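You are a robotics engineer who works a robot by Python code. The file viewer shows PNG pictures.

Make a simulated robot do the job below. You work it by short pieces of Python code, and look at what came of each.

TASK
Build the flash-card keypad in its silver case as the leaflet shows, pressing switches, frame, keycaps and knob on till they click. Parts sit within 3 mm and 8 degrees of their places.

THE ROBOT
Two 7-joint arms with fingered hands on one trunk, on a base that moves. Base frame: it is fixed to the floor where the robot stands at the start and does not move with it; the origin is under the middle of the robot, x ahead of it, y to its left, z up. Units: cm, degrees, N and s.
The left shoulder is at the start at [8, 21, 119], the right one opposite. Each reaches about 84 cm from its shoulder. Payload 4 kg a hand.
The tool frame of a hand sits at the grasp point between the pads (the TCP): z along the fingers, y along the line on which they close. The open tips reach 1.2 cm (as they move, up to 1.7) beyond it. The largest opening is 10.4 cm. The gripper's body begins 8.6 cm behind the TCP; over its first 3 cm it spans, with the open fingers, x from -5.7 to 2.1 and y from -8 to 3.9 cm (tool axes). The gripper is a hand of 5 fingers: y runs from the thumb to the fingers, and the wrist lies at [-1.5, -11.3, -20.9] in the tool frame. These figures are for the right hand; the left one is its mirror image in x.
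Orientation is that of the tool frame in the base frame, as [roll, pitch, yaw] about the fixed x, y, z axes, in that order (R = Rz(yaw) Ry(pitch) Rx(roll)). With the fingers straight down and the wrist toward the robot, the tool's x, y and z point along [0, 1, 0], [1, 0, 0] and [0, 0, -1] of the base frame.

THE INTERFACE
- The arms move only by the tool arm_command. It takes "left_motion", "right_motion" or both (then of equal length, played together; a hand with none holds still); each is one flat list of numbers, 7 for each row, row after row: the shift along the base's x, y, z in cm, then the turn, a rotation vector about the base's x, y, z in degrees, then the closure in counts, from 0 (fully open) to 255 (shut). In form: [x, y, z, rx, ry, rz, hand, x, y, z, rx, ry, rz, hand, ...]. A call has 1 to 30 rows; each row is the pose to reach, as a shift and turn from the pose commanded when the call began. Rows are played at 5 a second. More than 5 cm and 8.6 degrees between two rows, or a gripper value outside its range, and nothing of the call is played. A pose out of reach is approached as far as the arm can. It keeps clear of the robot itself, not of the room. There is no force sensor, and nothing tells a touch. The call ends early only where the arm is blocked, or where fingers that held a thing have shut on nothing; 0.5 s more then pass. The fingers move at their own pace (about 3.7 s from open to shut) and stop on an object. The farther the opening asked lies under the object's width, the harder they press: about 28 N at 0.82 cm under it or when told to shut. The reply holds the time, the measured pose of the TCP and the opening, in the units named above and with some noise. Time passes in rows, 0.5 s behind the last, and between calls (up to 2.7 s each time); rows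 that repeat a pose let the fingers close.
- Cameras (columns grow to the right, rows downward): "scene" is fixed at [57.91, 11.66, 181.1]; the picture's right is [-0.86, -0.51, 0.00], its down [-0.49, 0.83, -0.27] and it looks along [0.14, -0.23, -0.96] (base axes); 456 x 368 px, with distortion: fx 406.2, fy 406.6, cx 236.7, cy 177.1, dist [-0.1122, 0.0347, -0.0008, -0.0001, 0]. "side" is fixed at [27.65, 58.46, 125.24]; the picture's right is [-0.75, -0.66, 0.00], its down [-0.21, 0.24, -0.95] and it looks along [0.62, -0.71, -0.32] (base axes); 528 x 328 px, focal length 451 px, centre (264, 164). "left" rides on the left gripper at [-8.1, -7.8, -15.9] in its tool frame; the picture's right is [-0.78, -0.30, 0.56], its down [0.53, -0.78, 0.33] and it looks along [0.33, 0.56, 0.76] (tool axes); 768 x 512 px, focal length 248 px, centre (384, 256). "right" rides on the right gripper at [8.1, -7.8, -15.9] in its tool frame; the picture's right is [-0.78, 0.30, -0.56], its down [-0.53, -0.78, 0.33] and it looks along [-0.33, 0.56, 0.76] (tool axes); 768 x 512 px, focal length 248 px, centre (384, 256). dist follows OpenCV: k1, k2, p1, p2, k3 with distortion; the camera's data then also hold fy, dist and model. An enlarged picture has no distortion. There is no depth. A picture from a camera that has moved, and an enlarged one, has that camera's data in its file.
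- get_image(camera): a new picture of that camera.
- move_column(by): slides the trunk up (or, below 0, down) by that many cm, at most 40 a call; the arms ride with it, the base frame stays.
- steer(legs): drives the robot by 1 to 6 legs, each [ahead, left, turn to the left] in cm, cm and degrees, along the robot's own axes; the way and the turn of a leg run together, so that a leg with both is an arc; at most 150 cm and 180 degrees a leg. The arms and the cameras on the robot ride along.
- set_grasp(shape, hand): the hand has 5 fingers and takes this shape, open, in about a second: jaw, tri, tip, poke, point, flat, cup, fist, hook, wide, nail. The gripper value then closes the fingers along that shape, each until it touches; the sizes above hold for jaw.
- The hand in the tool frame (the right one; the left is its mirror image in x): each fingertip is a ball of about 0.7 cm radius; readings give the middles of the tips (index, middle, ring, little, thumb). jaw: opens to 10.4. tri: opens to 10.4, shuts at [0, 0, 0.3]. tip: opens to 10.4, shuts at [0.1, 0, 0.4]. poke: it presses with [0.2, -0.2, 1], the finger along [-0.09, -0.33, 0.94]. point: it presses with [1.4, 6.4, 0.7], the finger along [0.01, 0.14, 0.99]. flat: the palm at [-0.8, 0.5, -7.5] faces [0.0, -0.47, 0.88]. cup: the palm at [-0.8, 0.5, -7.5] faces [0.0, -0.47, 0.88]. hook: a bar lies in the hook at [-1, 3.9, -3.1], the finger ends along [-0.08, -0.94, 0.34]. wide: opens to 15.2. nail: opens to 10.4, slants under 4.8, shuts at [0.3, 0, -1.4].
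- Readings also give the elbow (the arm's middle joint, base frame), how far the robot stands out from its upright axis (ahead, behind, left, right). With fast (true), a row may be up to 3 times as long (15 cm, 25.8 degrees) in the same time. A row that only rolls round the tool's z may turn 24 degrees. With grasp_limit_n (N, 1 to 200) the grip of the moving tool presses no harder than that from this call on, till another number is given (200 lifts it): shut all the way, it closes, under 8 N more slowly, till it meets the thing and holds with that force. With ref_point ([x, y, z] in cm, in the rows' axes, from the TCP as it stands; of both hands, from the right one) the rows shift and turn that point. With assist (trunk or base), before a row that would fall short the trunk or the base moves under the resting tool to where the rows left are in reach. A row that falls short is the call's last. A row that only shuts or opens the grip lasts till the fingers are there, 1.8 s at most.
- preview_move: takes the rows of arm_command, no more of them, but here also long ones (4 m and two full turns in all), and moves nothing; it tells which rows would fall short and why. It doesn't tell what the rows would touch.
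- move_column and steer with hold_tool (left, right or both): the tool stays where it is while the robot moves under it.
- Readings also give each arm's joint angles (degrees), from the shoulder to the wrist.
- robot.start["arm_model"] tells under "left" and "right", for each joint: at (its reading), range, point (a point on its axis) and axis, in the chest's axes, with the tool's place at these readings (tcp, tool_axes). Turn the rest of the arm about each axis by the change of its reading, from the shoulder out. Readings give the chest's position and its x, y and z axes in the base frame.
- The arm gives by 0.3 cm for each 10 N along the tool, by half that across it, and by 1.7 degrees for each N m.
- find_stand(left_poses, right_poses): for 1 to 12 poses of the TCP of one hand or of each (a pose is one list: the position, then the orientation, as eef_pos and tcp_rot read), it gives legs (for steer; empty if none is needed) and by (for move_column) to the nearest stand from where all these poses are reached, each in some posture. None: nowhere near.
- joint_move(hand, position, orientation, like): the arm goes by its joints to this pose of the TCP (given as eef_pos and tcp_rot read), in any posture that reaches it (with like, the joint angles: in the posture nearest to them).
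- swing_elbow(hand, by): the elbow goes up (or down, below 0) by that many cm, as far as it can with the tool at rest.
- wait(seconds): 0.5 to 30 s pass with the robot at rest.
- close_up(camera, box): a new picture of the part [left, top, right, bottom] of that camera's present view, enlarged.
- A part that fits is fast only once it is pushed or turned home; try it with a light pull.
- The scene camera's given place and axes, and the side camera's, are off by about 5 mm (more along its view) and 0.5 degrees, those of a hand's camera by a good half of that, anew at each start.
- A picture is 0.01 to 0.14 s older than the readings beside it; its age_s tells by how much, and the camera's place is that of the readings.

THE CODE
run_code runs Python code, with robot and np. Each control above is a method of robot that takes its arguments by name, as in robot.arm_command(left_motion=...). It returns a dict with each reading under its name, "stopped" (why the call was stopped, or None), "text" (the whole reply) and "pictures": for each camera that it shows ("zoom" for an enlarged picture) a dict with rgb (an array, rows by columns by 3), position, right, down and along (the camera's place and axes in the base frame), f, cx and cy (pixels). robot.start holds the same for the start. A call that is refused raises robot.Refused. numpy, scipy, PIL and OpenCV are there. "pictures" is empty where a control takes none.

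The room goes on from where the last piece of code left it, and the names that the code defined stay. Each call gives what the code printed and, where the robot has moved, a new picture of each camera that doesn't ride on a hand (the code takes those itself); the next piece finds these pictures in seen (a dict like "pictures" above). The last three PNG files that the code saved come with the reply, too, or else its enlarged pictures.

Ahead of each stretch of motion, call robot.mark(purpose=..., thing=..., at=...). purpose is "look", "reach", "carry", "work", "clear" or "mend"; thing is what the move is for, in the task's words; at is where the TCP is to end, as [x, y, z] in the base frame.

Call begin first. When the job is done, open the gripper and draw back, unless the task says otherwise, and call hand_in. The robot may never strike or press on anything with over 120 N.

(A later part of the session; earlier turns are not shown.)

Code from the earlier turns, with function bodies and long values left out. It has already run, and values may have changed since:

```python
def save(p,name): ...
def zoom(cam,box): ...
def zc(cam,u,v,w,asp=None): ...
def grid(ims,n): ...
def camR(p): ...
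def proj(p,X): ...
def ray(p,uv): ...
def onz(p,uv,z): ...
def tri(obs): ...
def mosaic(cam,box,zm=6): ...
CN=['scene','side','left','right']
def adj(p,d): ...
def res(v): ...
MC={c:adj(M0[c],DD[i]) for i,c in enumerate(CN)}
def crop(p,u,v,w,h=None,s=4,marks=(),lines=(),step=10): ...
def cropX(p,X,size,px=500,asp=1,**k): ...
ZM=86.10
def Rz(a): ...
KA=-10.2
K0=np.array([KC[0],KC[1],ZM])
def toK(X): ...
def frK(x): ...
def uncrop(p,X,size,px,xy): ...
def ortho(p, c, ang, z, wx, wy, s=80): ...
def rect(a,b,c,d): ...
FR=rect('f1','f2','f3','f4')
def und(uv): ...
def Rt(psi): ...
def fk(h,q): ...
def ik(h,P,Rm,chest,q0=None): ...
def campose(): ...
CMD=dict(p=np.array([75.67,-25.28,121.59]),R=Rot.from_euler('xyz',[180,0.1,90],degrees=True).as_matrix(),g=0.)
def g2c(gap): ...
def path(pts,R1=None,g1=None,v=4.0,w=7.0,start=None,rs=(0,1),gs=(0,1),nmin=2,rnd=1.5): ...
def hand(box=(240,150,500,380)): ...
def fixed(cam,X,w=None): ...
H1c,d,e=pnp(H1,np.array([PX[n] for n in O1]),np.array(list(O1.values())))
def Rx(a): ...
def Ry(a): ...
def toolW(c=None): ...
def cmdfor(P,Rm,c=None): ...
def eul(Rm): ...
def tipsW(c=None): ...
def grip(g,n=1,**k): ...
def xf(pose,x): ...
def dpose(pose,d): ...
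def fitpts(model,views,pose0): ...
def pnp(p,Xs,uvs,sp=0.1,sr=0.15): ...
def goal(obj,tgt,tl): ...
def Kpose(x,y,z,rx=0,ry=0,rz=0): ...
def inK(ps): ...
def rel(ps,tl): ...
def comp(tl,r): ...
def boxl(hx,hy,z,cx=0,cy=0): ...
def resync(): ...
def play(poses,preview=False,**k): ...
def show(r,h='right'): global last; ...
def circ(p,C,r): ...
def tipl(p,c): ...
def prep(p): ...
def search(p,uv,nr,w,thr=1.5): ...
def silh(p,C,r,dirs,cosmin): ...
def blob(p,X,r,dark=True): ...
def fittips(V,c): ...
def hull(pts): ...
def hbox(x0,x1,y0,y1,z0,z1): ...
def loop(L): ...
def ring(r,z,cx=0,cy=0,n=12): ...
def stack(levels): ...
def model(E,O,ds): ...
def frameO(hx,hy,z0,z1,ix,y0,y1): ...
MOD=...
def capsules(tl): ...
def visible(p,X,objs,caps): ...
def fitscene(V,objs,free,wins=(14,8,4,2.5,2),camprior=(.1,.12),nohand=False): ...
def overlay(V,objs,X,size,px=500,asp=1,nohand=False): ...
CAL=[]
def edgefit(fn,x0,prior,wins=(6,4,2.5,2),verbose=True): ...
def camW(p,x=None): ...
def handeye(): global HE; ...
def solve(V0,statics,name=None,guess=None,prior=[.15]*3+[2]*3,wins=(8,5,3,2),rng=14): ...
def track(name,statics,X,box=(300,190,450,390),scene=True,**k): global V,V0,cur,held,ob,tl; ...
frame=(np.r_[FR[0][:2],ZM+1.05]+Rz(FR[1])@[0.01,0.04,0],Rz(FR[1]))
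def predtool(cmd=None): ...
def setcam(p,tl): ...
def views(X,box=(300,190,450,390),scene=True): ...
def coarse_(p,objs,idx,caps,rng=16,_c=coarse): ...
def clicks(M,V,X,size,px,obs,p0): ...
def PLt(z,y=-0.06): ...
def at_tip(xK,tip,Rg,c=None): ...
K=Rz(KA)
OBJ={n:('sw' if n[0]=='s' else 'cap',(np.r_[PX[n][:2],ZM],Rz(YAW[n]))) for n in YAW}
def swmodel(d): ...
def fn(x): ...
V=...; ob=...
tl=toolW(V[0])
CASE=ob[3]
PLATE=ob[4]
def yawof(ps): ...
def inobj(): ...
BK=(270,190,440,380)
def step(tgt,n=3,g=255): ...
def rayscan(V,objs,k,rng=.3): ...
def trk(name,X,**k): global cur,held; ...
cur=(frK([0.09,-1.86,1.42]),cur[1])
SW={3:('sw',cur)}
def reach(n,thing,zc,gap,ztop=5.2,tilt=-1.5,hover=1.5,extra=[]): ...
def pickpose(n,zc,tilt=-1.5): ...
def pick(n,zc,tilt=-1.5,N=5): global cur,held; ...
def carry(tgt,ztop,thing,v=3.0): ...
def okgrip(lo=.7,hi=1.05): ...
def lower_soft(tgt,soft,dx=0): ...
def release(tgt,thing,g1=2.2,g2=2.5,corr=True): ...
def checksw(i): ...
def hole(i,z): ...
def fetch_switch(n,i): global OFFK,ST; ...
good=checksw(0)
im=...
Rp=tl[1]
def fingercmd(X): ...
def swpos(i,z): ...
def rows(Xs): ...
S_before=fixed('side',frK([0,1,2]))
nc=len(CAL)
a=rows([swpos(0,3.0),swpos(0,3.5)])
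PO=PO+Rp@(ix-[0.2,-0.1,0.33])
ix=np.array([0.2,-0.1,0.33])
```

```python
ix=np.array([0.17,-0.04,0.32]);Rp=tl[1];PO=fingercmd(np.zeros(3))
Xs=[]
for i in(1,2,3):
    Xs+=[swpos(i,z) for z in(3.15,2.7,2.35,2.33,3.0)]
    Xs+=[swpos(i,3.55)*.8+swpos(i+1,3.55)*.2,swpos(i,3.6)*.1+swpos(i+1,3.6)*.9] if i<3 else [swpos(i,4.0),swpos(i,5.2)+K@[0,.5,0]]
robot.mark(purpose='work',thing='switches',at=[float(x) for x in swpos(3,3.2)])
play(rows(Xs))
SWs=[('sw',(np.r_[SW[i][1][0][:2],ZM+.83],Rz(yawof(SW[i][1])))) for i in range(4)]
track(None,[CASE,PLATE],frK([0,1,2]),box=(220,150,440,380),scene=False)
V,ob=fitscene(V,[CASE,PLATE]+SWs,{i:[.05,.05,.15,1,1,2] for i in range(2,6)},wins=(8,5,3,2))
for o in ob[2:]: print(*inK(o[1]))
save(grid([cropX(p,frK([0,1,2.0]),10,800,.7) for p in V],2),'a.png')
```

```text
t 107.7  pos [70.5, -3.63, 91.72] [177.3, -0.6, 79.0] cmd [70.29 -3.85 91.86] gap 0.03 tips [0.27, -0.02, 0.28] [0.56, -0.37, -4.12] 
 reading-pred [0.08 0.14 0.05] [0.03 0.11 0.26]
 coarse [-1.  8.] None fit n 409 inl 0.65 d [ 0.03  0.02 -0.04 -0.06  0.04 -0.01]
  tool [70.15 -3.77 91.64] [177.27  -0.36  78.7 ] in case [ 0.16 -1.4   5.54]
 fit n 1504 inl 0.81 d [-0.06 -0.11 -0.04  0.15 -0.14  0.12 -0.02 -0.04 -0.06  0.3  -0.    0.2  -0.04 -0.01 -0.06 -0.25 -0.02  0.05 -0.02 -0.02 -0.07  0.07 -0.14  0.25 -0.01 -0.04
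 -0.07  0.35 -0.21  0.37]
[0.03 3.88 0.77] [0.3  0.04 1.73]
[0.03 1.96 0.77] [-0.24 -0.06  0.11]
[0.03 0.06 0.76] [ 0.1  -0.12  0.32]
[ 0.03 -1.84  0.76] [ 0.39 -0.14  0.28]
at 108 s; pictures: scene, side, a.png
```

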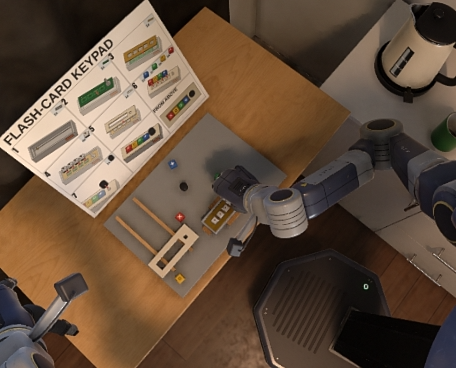

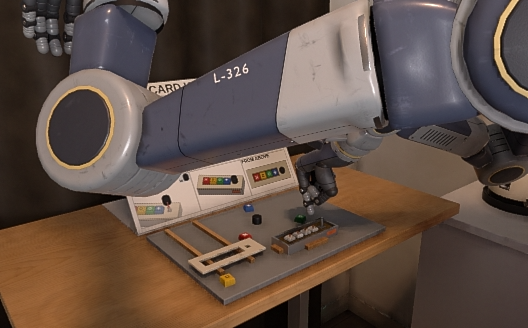

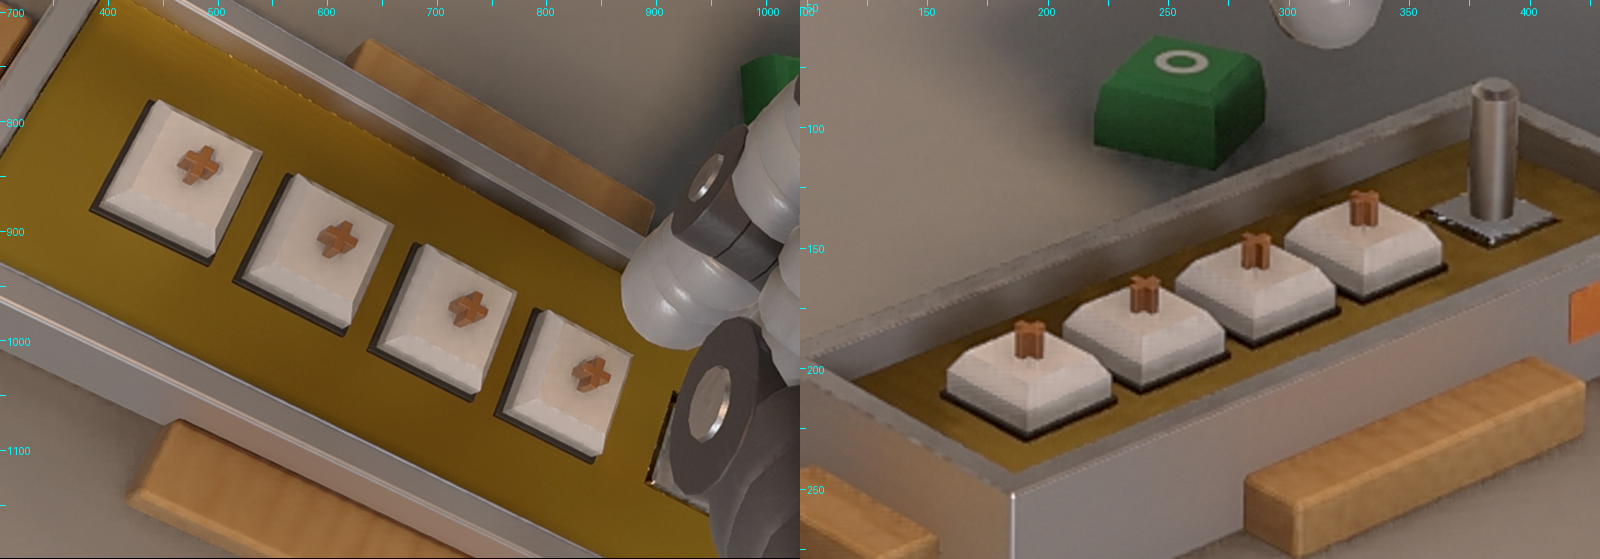

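```python
for i in range(4): SW[i]=('sw',(ob[2+i][1][0],Rz(yawof(PLATE[1]))))
Pg=xf(frame,[0,-0.1,0.13+0.37]);Rg=Rt(FR[1])@Rx(-1.3)
robot.mark(purpose='reach',thing='frame',at=[float(x) for x in Pg])
show(robot.set_grasp(shape='tri',hand='right'));CMD['g']=0.
P,Rc=cmdfor(Pg+[0,0,1.5],Rg,setcam(V[0],predtool()[0]))
play(path([P+[0,0,2.4],P],Rc,g2c(5.7),v=3,rnd=2.4))
OBJ['frame']=('frame',frame)
track(None,[OBJ['frame'],OBJ['yellow']],frame[0],box=(260,220,450,440),scene=False)
print((tipsW(V[0])[[0,1,4]]-frame[0])@frame[1])
save(grid(overlay(V[:1],ob,frame[0]+[0,0,.5],15,650,.8)+[cropX(V[1],frame[0]+[0,0,.9],12,650,.8,lines=tipl(V[1],V[0]))],2),'a.png')
```

```text
t 108.6  pos [70.5, -3.67, 91.71] [177.3, -0.6, 79.0] cmd [70.29 -3.85 91.86] gap 9.7 tips [0.79, 5.36, 0.4] [0.06, -5.55, 0.31] [-0.88, 5.59, 0.35]
t 111.5  pos [75.93, 12.16, 89.38] [178.9, -0.3, 79.6] cmd [75.74 12.07 89.37] gap 5.72 tips [0.8, 3.47, 0.43] [0.07, -3.74, 0.37] [-0.82, 3.62, 0.37]
 reading-pred [-0.06 -0.09 -0.04] [ 0.1   0.17 -0.19]
 coarse [-4.  1.] None fit n 386 inl 0.58 d [ 0.04  0.01  0.08  0.06  0.2  -0.03]
  tool [75.56 12.09 89.21] [179.07  -0.09  79.54] in case [ 2.68 15.16  3.11]
[[ 3.46  0.61  1.69]
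 [ 3.6  -1.01  1.75]
 [-3.75 -0.09  1.63]]
at 112 s; pictures: scene, side, a.png
```

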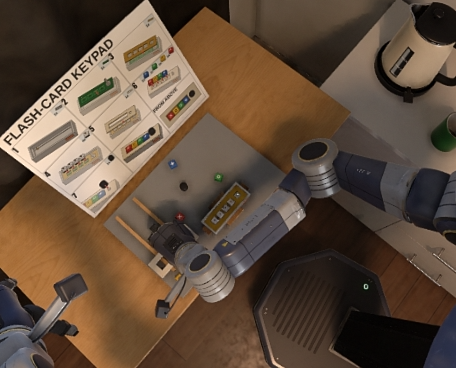

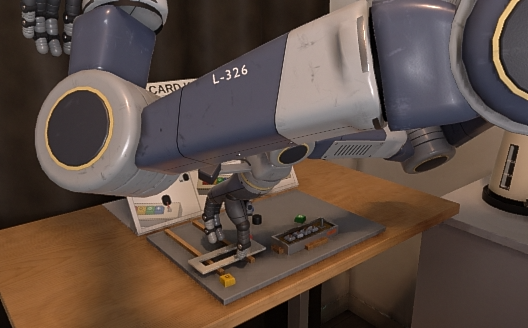

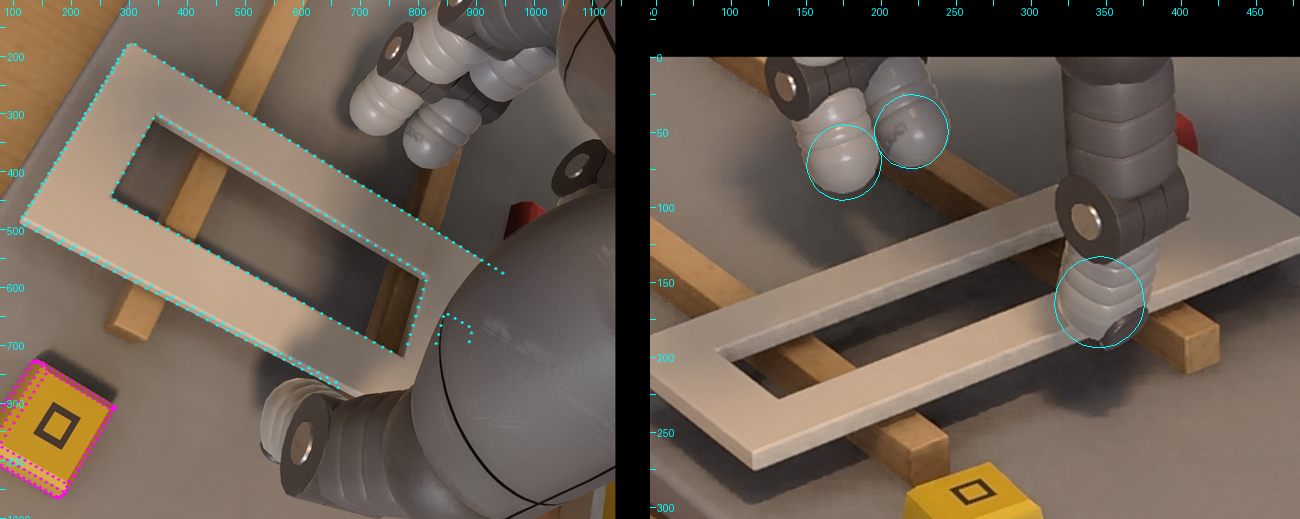

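```python
P=CMD['p']+[0,0,-1.62]+frame[1]@[0.08,0.05,0]
play(path([P],v=0.7)+[(P,CMD['R'],255)]*2,grasp_limit_n=5)
BF=(260,220,450,440)
track('frame',[OBJ['yellow']],frame[0],box=BF,guess=frame,scene=False,rng=25,prior=[.15,.15,.05,1,1,3]);CAL.pop()
print((cur[0]-frame[0])@frame[1],eul(frame[1].T@cur[1]));print((tipsW(V[0])[[0,1,4]]-cur[0])@cur[1])
save(grid(overlay(V,ob,frame[0]+[0,0,.5],15,650,.7),2),'a.png')
```

```text
t 114.1  pos [75.8, 12.19, 87.8] [178.8, -0.3, 79.7] cmd [75.82 12.11 87.75] gap 4.19 tips [0.93, 2.73, 0.37] [0.0, -3.0, 0.3] [-0.82, 2.73, 0.45]
 reading-pred [-0.1  -0.    0.02] [-0.06 -0.35  0.07]
 coarse [ 2. -6.] [-5. 14.] fit n 549 inl 0.77 d [-0.02  0.04 -0.05 -0.16 -0.15  0.06  0.01  0.03  0.13  0.05 -0.32  0.79]
  frame in case [ 2.55 15.32  1.08] [ 0.1  -0.3   0.73] tool [ 2.71 15.2   1.44]
[-0.15 -0.02  0.03] [ 0.1  -0.3   0.79]
[[ 2.91  0.76  0.03]
 [ 2.88 -0.99 -0.05]
 [-2.84 -0.08  0.  ]]
at 114 s; pictures: scene, side, a.png
```

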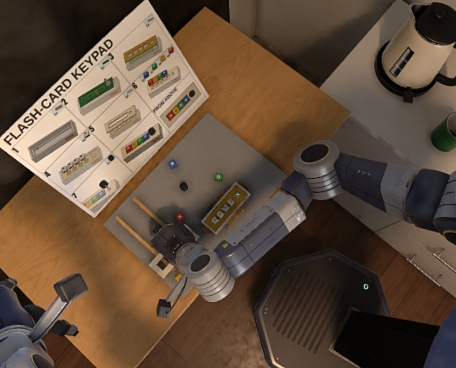

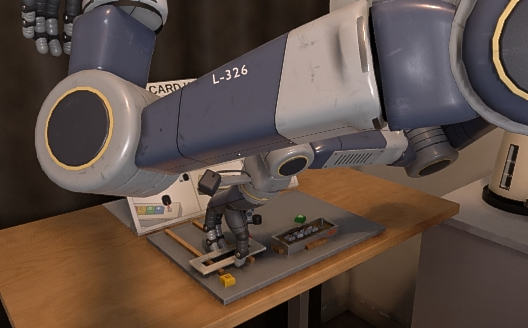

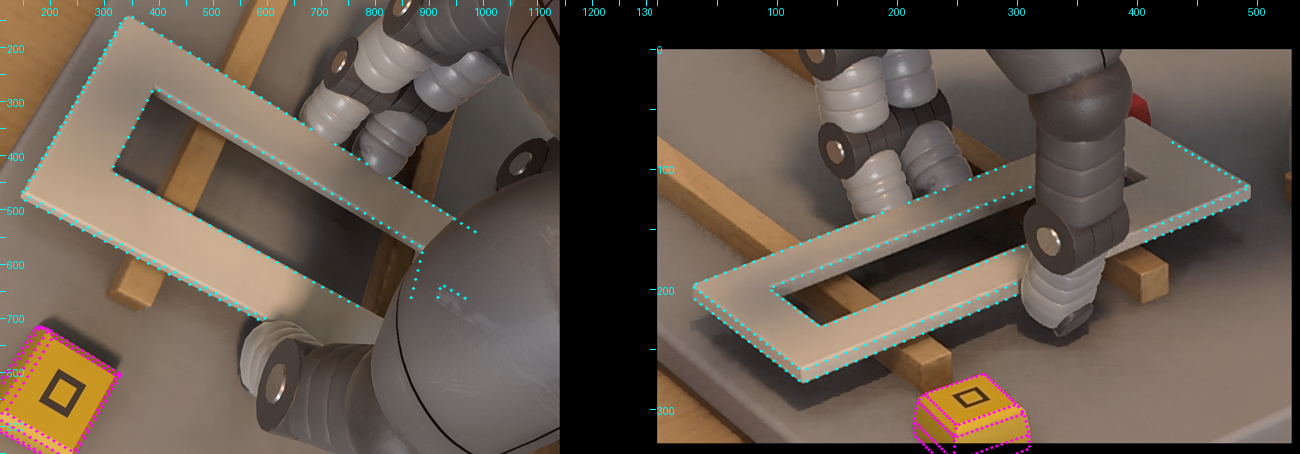

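```python
def FRt(z): return (np.r_[CASE[1][0][:2],ZM+z],Rz(yawof(CASE[1])))
carry(FRt(3.7),4.2,'frame',v=2.8)
ST=[CASE,PLATE]+list(SW.values())+[OBJ['red'],OBJ['green']];BF=(240,190,450,440)
track('frame',ST,frK([0,0,2.8]),box=BF,rng=20,prior=[.1]*3+[2]*3)
print((tipsW(V[0])[[0,1,4]]-cur[0])@cur[1],inK(CASE[1]))
save(grid(overlay(V,ob,frK([0,1,2.8]),15,620,.8),3),'a.png')
```

```text
t 116.7  pos [70.74, -2.45, 90.27] [179.1, -0.2, 78.8] cmd [70.62 -2.46 90.37] gap 4.17 tips [0.93, 2.73, 0.37] [0.0, -3.0, 0.3] [-0.82, 2.73, 0.45]
 reading-pred [ 0.02 -0.1   0.06] [ 0.03 -0.41  0.26]
 coarse [-1. -3.] [-2.  2.] fit n 1210 inl 0.68 d [ 0.05 -0.09 -0.01  0.15  0.15  0.13  0.05 -0.02 -0.04 -1.04  0.84  0.1 ]
  frame in case [ 0.09 -0.01  3.73] [-0.96  0.69 -0.09] tool [ 0.25 -0.16  4.09]
[[ 2.92  0.74  0.08]
 [ 2.89 -1.01 -0.03]
 [-2.83 -0.11 -0.01]] (array([0.03, 0.01, 0.01]), array([-0.  , -0.  , -0.35]))
at 117 s; pictures: scene, side, a.png
```

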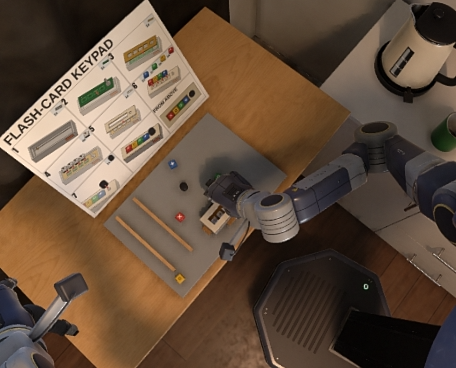

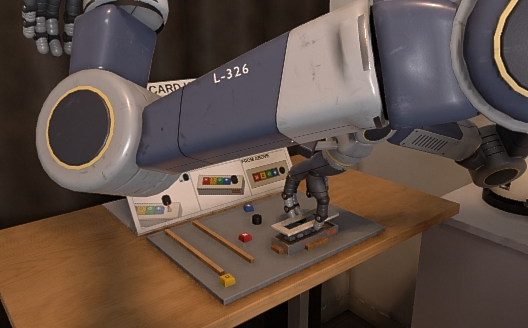

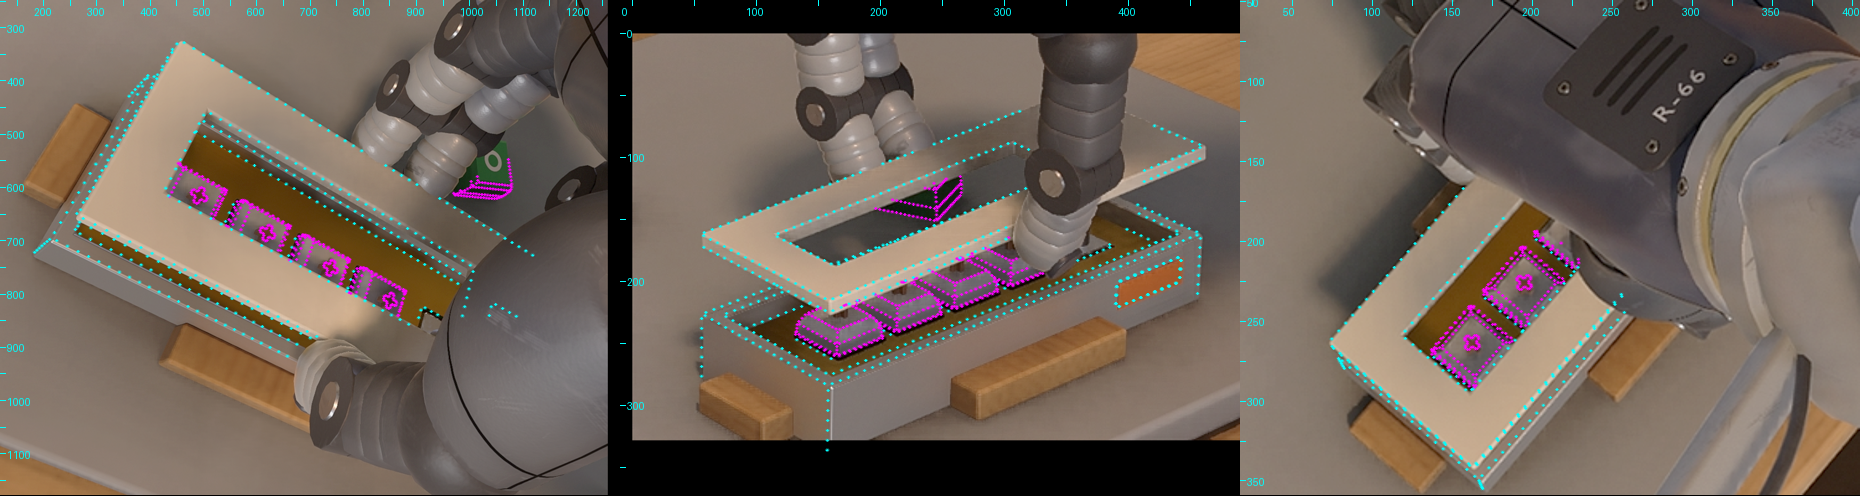

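```python
def FRt(z): return (np.r_[CASE[1][0][:2],ZM+z],Rz(KA-.25))
step(FRt(2.2),4)
ST=[CASE,PLATE]+list(SW.values())+[OBJ['red']]
track('frame',ST,frK([0,0,2.2]),box=BF,rng=14,prior=[.06]*3+[1.5]*3)
print((tipsW(V[0])[[0,1,4]]-cur[0])@cur[1],rayscan(V,ob,len(ob)-1)[0])
save(grid(overlay(V,ob,frK([0,1,2.0]),15,620,.8),3),'a.png')
```

```text
t 117.8  pos [70.75, -2.39, 88.76] [178.5, -0.8, 78.7] cmd [70.56 -2.44 88.85] gap 4.17 tips [0.93, 2.73, 0.37] [0.0, -3.0, 0.3] [-0.82, 2.73, 0.45]
 reading-pred [-0.06  0.21 -0.1 ] [-0.47 -0.09 -0.08]
 coarse [ 2. -3.] [2. 0.] fit n 1257 inl 0.72 d [ 0.05 -0.05  0.03  0.08  0.21  0.16  0.02  0.   -0.01 -0.43 -0.5   0.07]
  frame in case [0.01 0.02 2.17] [-0.51 -0.64 -0.21] tool [ 0.16 -0.14  2.52]
[[ 2.91  0.75  0.04]
 [ 2.88 -1.   -0.09]
 [-2.84 -0.1   0.02]] -0.009999999999999731
at 118 s; pictures: scene, side, a.png
```

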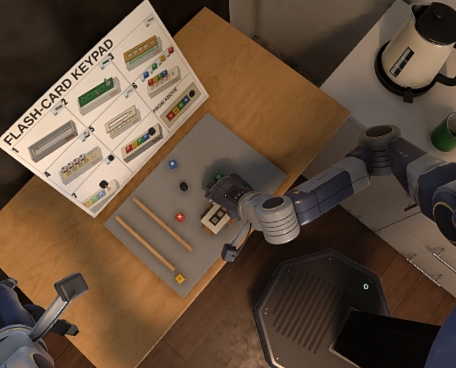

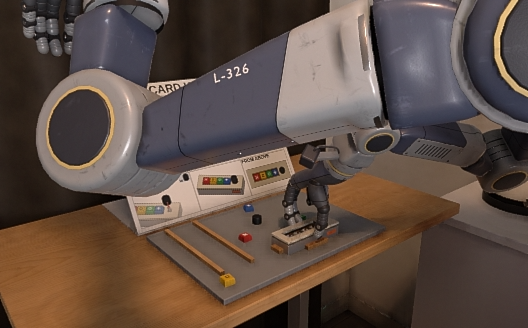

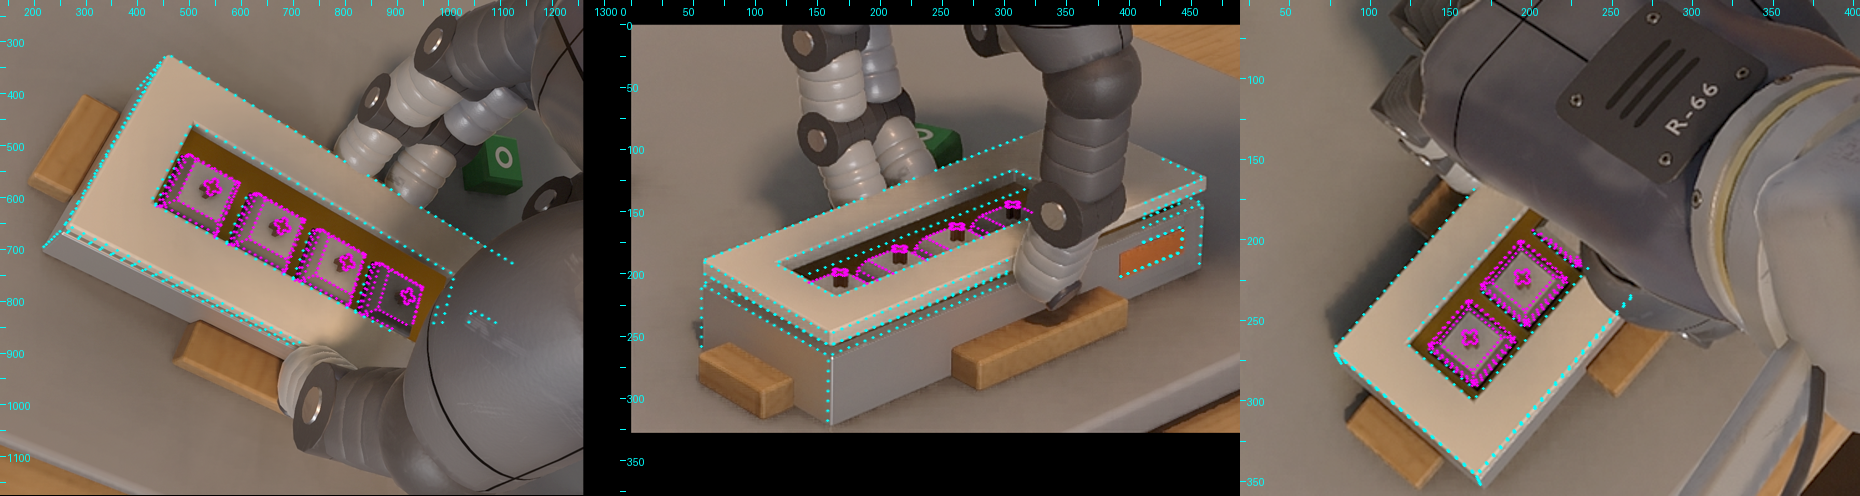

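```python
V,ob=fitscene(V,list(SW.values())+[OBJ['red'],OBJ['green'],CASE,('frame',cur)],{6:[.1,.1,.01,.05,.05,1],7:[.06]*3+[1]*3},wins=(8,6,3,2))
print(inK(ob[6][1]),inK(ob[7][1]))
save(grid(overlay(V[1:2],ob,frK([-1,5.5,1.6]),6,520,nohand=True)+overlay(V[1:2],ob,frK([-2,-5,1.6]),5,520,nohand=True)+overlay(V[:1],ob,frK([-1,5,1.6]),6,520),3),'a.png')
```

```text
fit n 1524 inl 0.73 d [ 0.05  0.    0.03  0.03  0.17 -0.05 -0.04 -0.01 -0.01 -0.    0.01 -0.26 -0.    0.    0.   -0.02  0.05 -0.06]
(array([-0.01, -0.01,  0.  ]), array([-0.01,  0.  , -0.61])) (array([0.01, 0.02, 2.17]), array([-0.53, -0.59, -0.27]))
at 118 s; pictures: a.png
```

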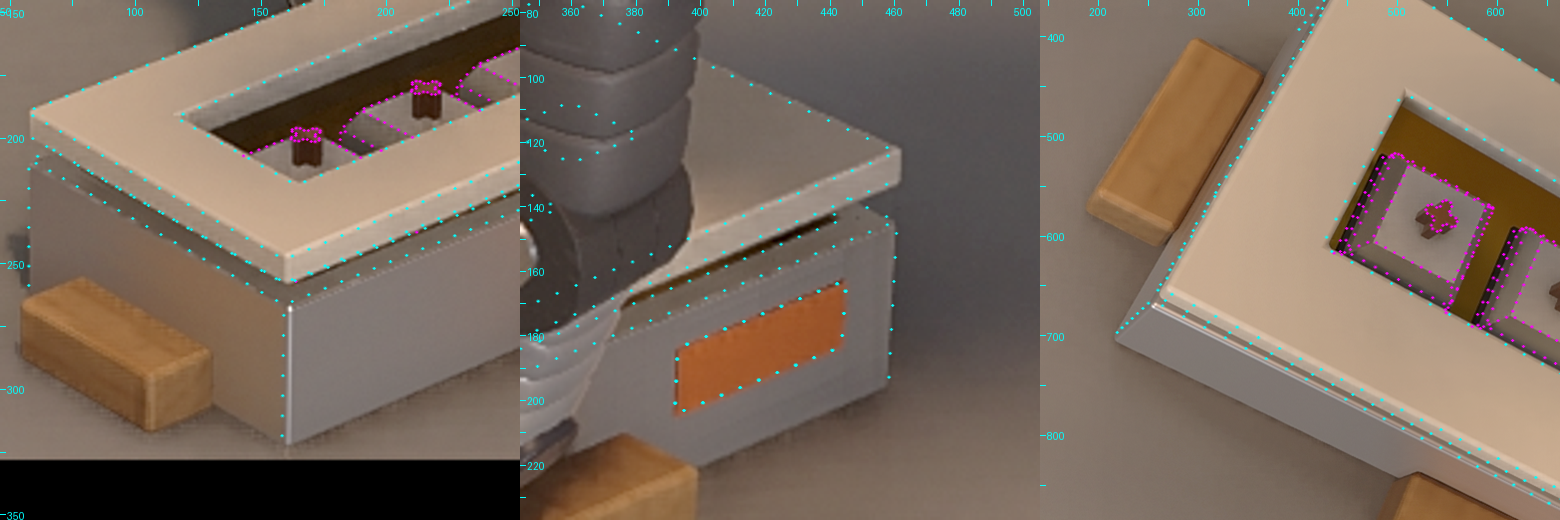

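```python
step(Kpose(0,-0.01,1.80,rz=-.15),3)
CASE=('case',Kpose(0,-0.01,0,rz=-.15))
ST=[CASE]+list(SW.values())+[OBJ['red'],OBJ['green']]
track('frame',ST,frK([0,0,2.2]),box=BF,rng=14,prior=[.06]*3+[1.5]*3)
print((tipsW(V[0])[[0,1,4]]-cur[0])@cur[1],rayscan(V,ob,len(ob)-1)[0])
save(grid([cropX(V[1],frK([0,0,1.6]),13.5,1100,.55)],1),'a.png')
```

```text
t 118.8  pos [70.7, -2.42, 88.54] [179.0, -1.7, 78.7] cmd [70.55 -2.46 88.48] gap 4.17 tips [0.93, 2.73, 0.37] [0.0, -3.0, 0.3] [-0.82, 2.73, 0.45]
 reading-pred [-0.05  0.12  0.18] [-0.19 -0.46 -0.2 ]
 coarse [-8. -1.] [ 2. -3.] fit n 1304 inl 0.74 d [ 0.02 -0.05  0.15  0.34  0.23 -0.01 -0.04  0.07  0.04  0.2  -0.46  0.03]
  frame in case [-0.   -0.03  1.94] [ 0.24 -0.61 -0.2 ] tool [ 0.12 -0.21  2.3 ]
[[ 2.87  0.72  0.  ]
 [ 2.84 -1.02 -0.12]
 [-2.87 -0.12  0.06]] -0.01999999999999974
at 119 s; pictures: scene, side, a.png
```

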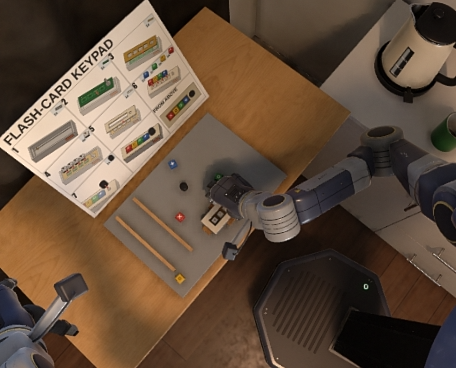

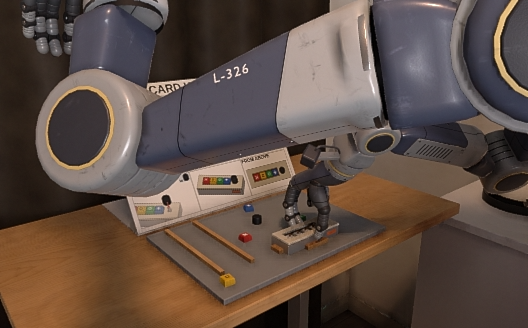

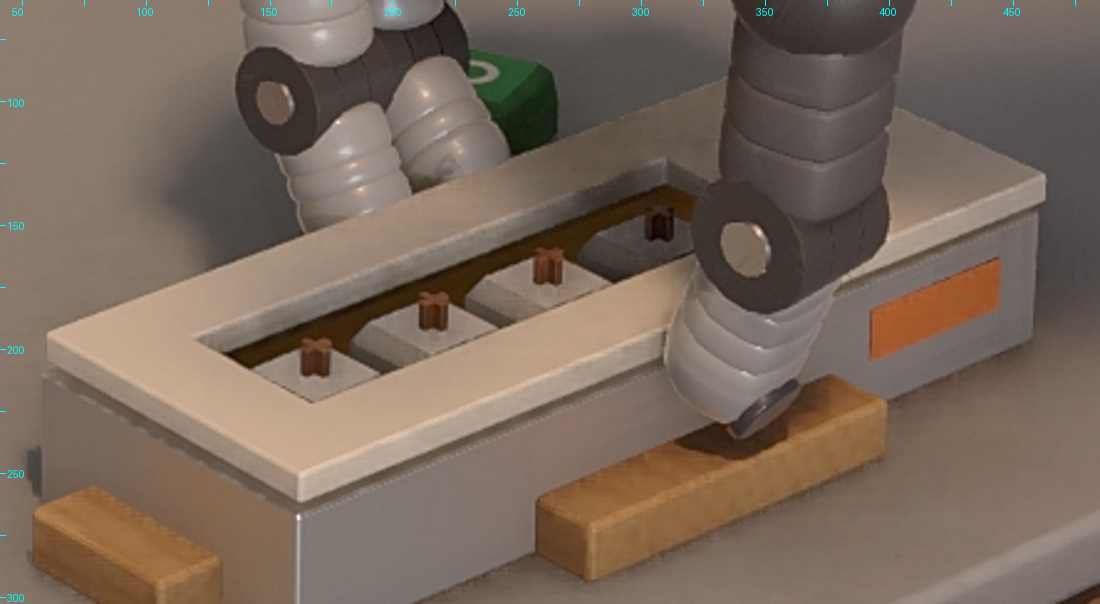

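```python
FRM=('frame',cur)
Pk=frK([0.12,0,2.24+1.15+.5])
robot.mark(purpose='work',thing='frame',at=[float(x) for x in Pk-[0,0,.7]])
p0=CMD['p'].copy();Rg=Rt(KA)@Rx(-1)
nc=CAL.pop();P,Rc=cmdfor(Pk,Rg,setcam(V[0],predtool()[0]))
play([(p0+[0,0,.1],CMD['R'],g2c(5.2)),(p0+[0,0,.6],CMD['R'],g2c(5.2)),(P,Rc,g2c(5.2)),(P,Rc,g2c(1.55))])
ST=[CASE]+list(SW.values())+[OBJ['red'],OBJ['green']]
track('frame',ST,frK([0,0,2.2]),box=BF,rng=10,prior=[.06]*3+[1.5]*3,guess=FRM[1])
print((tipsW(V[0])[[0,1,4]]-cur[0])@cur[1])
save(grid([cropX(p,frK([0,0,2.2]),13.5,750,.65) for p in V[:2]],2),'a.png')
```

```text
t 121.5  pos [70.62, -2.36, 90.15] [178.6, -0.1, 79.8] cmd [70.55 -2.29 90.21] gap 1.49 tips [0.82, 1.47, 0.39] [0.01, -1.63, 0.24] [-0.88, 1.44, 0.37]
 reading-pred [-0.06 -0.08 -0.12] [-0.2  -0.38 -0.15]
 coarse [-4. -1.] [ 2. -3.] fit n 1218 inl 0.74 d [-0.03 -0.03  0.13  0.21  0.08  0.06 -0.02  0.02  0.01 -0.33  0.22 -0.13]
  frame in case [ 0.01 -0.02  1.98] [-0.12 -0.45 -0.33] tool [ 0.08 -0.04  3.99]
[[ 1.55  0.81  1.64]
 [ 1.53 -0.89  1.65]
 [-1.54 -0.02  1.76]]
at 121 s; pictures: scene, side, a.png
```

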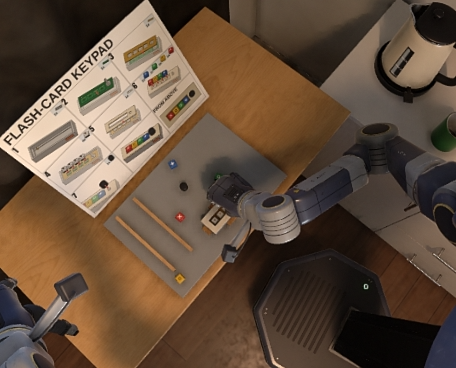

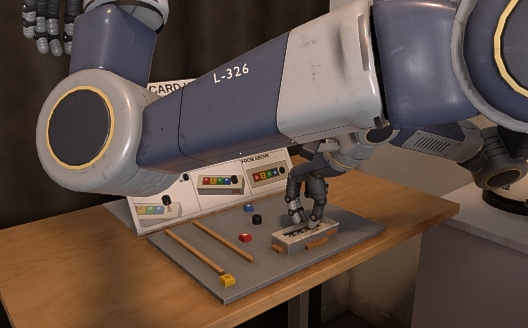

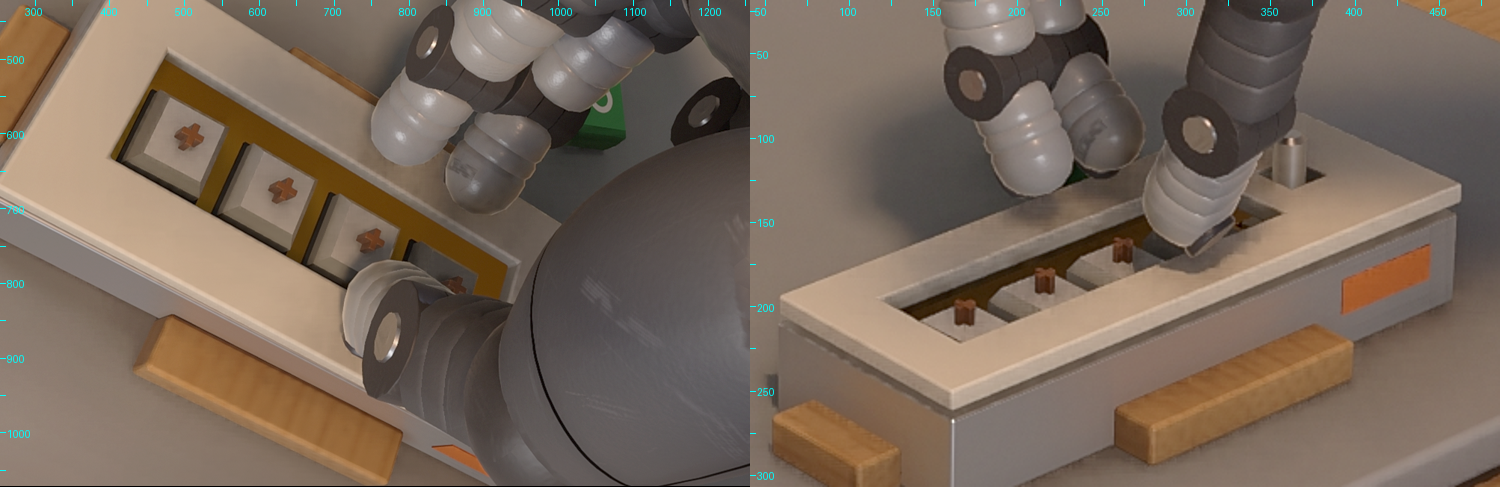

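```python
p0=CMD['p'].copy()
play([(p0+[0,0,-d],CMD['R'],CMD['g']) for d in(.5,.9,1.3,1.6)])
nc=len(CAL);Sx=fixed('side',frK([0,0,2.2]));print('give',np.array(last['right_eef_pos'])-CMD['p'])
save(grid([cropX(Sx,frK([0,0,1.9]),13.5,1000,.6)],1),'a.png')
```

```text
t 122.6  pos [70.57, -2.28, 89.56] [178.6, -0.5, 79.9] cmd [70.55 -2.29 88.61] gap 1.58 tips [0.82, 1.47, 0.39] [-0.01, -1.5, 0.28] [-0.88, 1.44, 0.37]
give [0.02 0.01 0.95]
at 123 s; pictures: scene, side, a.png
```

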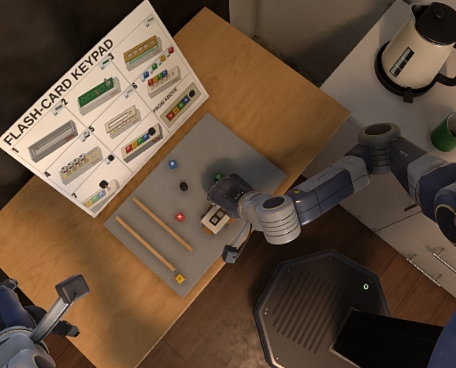

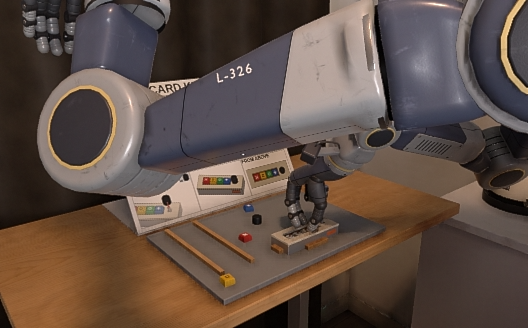

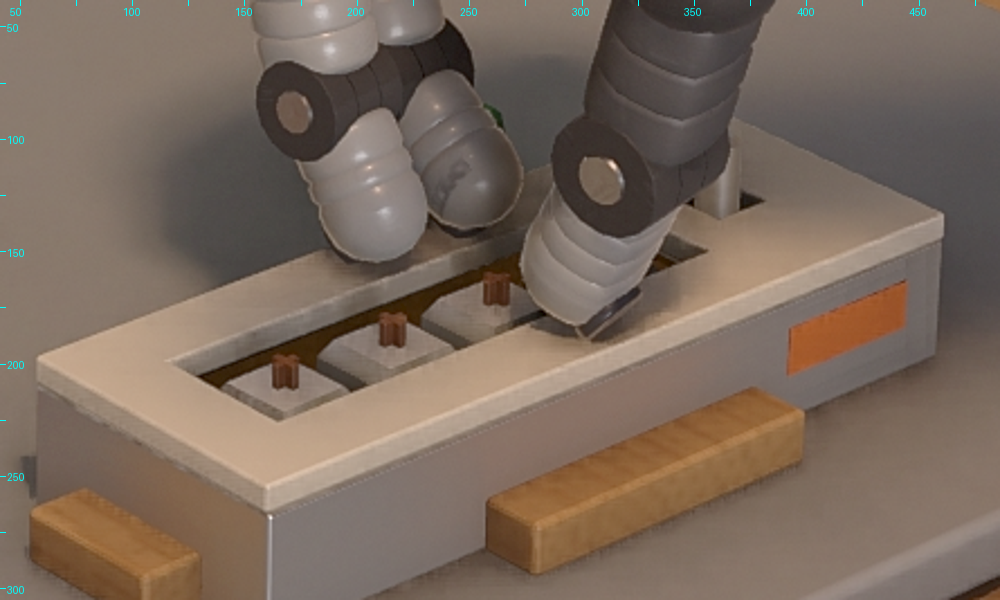

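```python
robot.mark(purpose='clear',thing='frame',at=[float(x) for x in frK([0,0,5.0])])
play([(p0+[0,0,d],CMD['R'],CMD['g']) for d in(-.8,.2,1.0)])
track('frame',ST,frK([0,0,2.2]),box=BF,rng=10,prior=[.06]*3+[1.5]*3,guess=Kpose(0,-.02,1.8,rz=-.2));FRM=('frame',cur)
im=[cropX(V[1],frK([0,0,1.7]),13.5,800,.5)]
OFFK=(CMD['p']-tl[0],CMD['R']@tl[1].T)
if abs(toK(cur[0])[2]-1.8)<.07:
    robot.mark(purpose='reach',thing='blue keycap',at=[float(x) for x in pickpose('blue',.8)[0]])
    show(robot.set_grasp(shape='tip',hand='right'));CMD['g']=0.
    reach('blue','blue keycap',0.8,2.8,extra=[OBJ['red']]);im+=overlay(V[:1],ob,OBJ['blue'][1][0]+[0,0,.6],4,400)+[cropX(V[1],OBJ['blue'][1][0]+[0,0,1.5],6,400,lines=tipl(V[1],V[0]))]
save(np.concatenate([i[:400] for i in im if len(i)>=400] if min(len(i) for i in im)>=400 else [i[:min(len(j) for j in im)] for i in im],1),'a.png')
```

```text
t 124.2  pos [70.44, -2.24, 91.29] [178.6, -0.1, 79.7] cmd [70.55 -2.29 91.21] gap 1.28 tips [0.82, 1.47, 0.39] [-0.04, -1.61, 0.4] [-0.88, 1.44, 0.37]
 reading-pred [-0.05  0.15  0.04] [-0.25 -0.36 -0.07]
 coarse [ 8. -6.] [ 2. -3.] fit n 1290 inl 0.74 d [-0.02 -0.04  0.11  0.19  0.07  0.08 -0.02  0.05  0.02 -0.04 -0.73 -0.1 ]
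  frame in case [0.01 0.03 1.85] [ 0.1  -0.73 -0.3 ] tool [-0.06  0.03  4.98]
t 125.1  pos [70.44, -2.25, 91.28] [178.6, -0.1, 79.7] cmd [70.55 -2.29 91.21] gap 9.29 tips [0.04, 5.77, 0.32] [0.07, -5.79, 0.26] 
t 128.9  pos [87.4, -5.15, 88.69] [178.5, 0.1, 60.7] cmd [87.48 -5.35 88.89] gap 3.0 tips [-0.07, 2.09, 0.46] [-0.01, -2.42, 0.28] 
 reading-pred [ 0.01 -0.03 -0.27] [-0.45  0.28 -0.21]
 coarse [2. 0.] None fit n 165 inl 0.7 d [-0.   -0.1  -0.15 -0.04  0.08  0.29]
  tool [87.15 -5.47 88.43] [178.49   0.53  61.1 ] in case [17.2  -0.06  2.33]
  tips [ 2.21 -0.18  1.93 -2.3  -0.13  1.99]
at 129 s; pictures: scene, side, a.png
```

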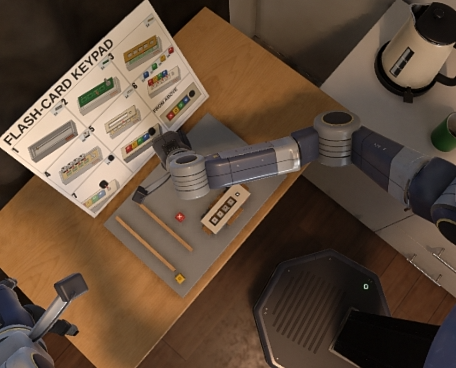

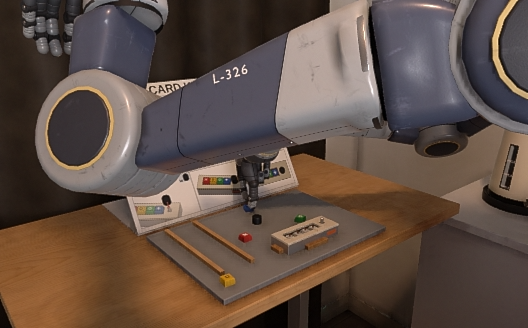

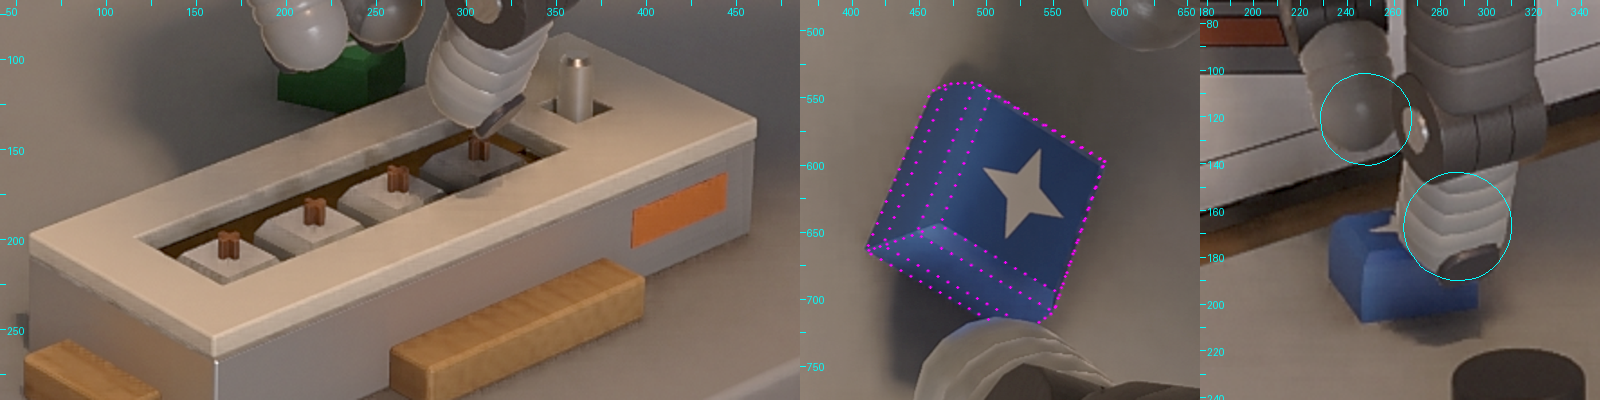

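```python
def capmodel(d):
    h0,h1,z1,h2,z2,h3,z3=d
    Ls=[boxl(h,h,z) for h,z in[(h0,0.015),(h2,z2),(h3,z3)]];M_=boxl(h1,h1,z1)
    E=sum([loop(L) for L in Ls],[])+[(Ls[0][i],M_[i]) for i in range(4)]+[(M_[i],Ls[1][i]) for i in range(4)]+[(Ls[1][i],Ls[2][i]) for i in range(4)]
    P=[];T=[]
    for k,(p,q) in enumerate(E):
        n=11 if k<12 else 3
        for t in(np.arange(n)+.5)/n:P.append(p+(q-p)*t);T.append((q-p)/np.linalg.norm(q-p))
    return np.array(P),np.array(T)
d0=np.array([.9,.9,.35,.83,.85,.72,1.05]);CNm=['red','yellow','green','blue']
Vs=[(H1c,['green','blue'])]+[(MC[c],CNm) for c in CN];P0,_=capmodel(d0+.004)
vis={(j,n):visible(p,xf(OBJ[n][1],P0),[OBJ[n],OBJ['frame']],[]) for j,(p,ns) in enumerate(Vs) for n in ns}
def fn(x):
    P,T=capmodel(d0+x[:7]);o=[]
    for (j,n),v in vis.items():
        k=7+3*CNm.index(n);ps=dpose(OBJ[n][1],np.r_[x[k:k+2],0,0,0,x[k+2]]);p=Vs[j][0]
        uv=proj(p,xf(ps,P[v]));tg=proj(p,xf(ps,P[v]+.01*T[v]))-uv;tg/=np.linalg.norm(tg,axis=1,keepdims=True);o.append((p,uv,tg[:,::-1]*[1,-1]))
    return o
np.set_printoptions(precision=3)
x=edgefit(fn,np.zeros(19),[.04]*7+[.04,.04,2]*4,wins=(3,2,2,2),verbose=False);print(d0+x[:7],x[7:])
CPD=d0+x[:7];P,T=capmodel(CPD);h0,h1,z1,h2,z2,h3,z3=CPD;Oc=stack([(h0,0),(h1,z1),(h2,z2),(h3,z3)])[1]
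for i,n in enumerate(CNm): OBJ[n]=('cap',dpose(OBJ[n][1],np.r_[x[7+3*i:9+3*i],0,0,0,x[9+3*i]]))
MOD['cap']=dict(P=P,T=T,O=Oc)
np.set_printoptions(precision=2)
# assembly, from the two fixed cameras
Vf=[fixed('scene',frK([0,0,2])),fixed('side',frK([0,0,2]))]
objs=[CASE,FRM]+[SW[i] for i in range(4)]
Vf2,o2=fitscene(Vf,objs,{0:[.05,.05,.01,.05,.05,.5],1:[.05,.05,.05,.1,.1,.5],**{i:[.05,.05,.02,.2,.2,1] for i in range(2,6)}},wins=(5,4,3),camprior=(.001,.001),nohand=True)
for o in o2: print(o[0],*inK(o[1]))
save(grid([ortho(Vf[0],K0,KA,ZM+2.26,5.5,14,100)],1),'a.png')
save(grid([ortho(p,OBJ[n][1][0],yawof(OBJ[n][1]),ZM+z3+.01,2.2,2.2,140) for p,n in((MC['right'],'red'),(MC['right'],'yellow'),(H1c,'green'),(H1c,'blue'))],4),'b.png')
save(grid([cropX(p,frK([0,-4.1,2.7]),3,400) for p in Vf],2),'c.png')
```

```text
[0.904 0.902 0.393 0.834 0.9   0.703 1.054] [ 0.005 -0.008 -1.231 -0.013 -0.008  0.25   0.001 -0.011 -1.009 -0.008 -0.    -1.642]
 fit n 1848 inl 0.84 d [ 0.   -0.    0.   -0.   -0.   -0.    0.03 -0.04 -0.01  0.07 -0.02 -0.38 -0.07  0.03  0.04 -0.06  0.12 -0.13 -0.06  0.06  0.04 -0.01 -0.01  0.73 -0.06  0.07
  0.04 -0.03 -0.01  0.2  -0.06  0.07  0.05  0.02 -0.03 -0.16 -0.06  0.06  0.04  0.   -0.03  0.13]
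case [ 0.04 -0.04 -0.01] [ 0.07 -0.01 -0.53]
frame [-0.06  0.04  1.9 ] [ 0.02 -0.62 -0.43]
sw [-0.03  3.93  0.81] [-0.01 -0.02  0.65]
sw [-0.04  2.03  0.81] [-0.02 -0.02  0.12]
sw [-0.04  0.12  0.81] [ 0.03 -0.02 -0.24]
sw [-0.04 -1.79  0.8 ] [ 0.01 -0.03  0.05]
at 129 s; pictures: a.png, b.png, c.png
```

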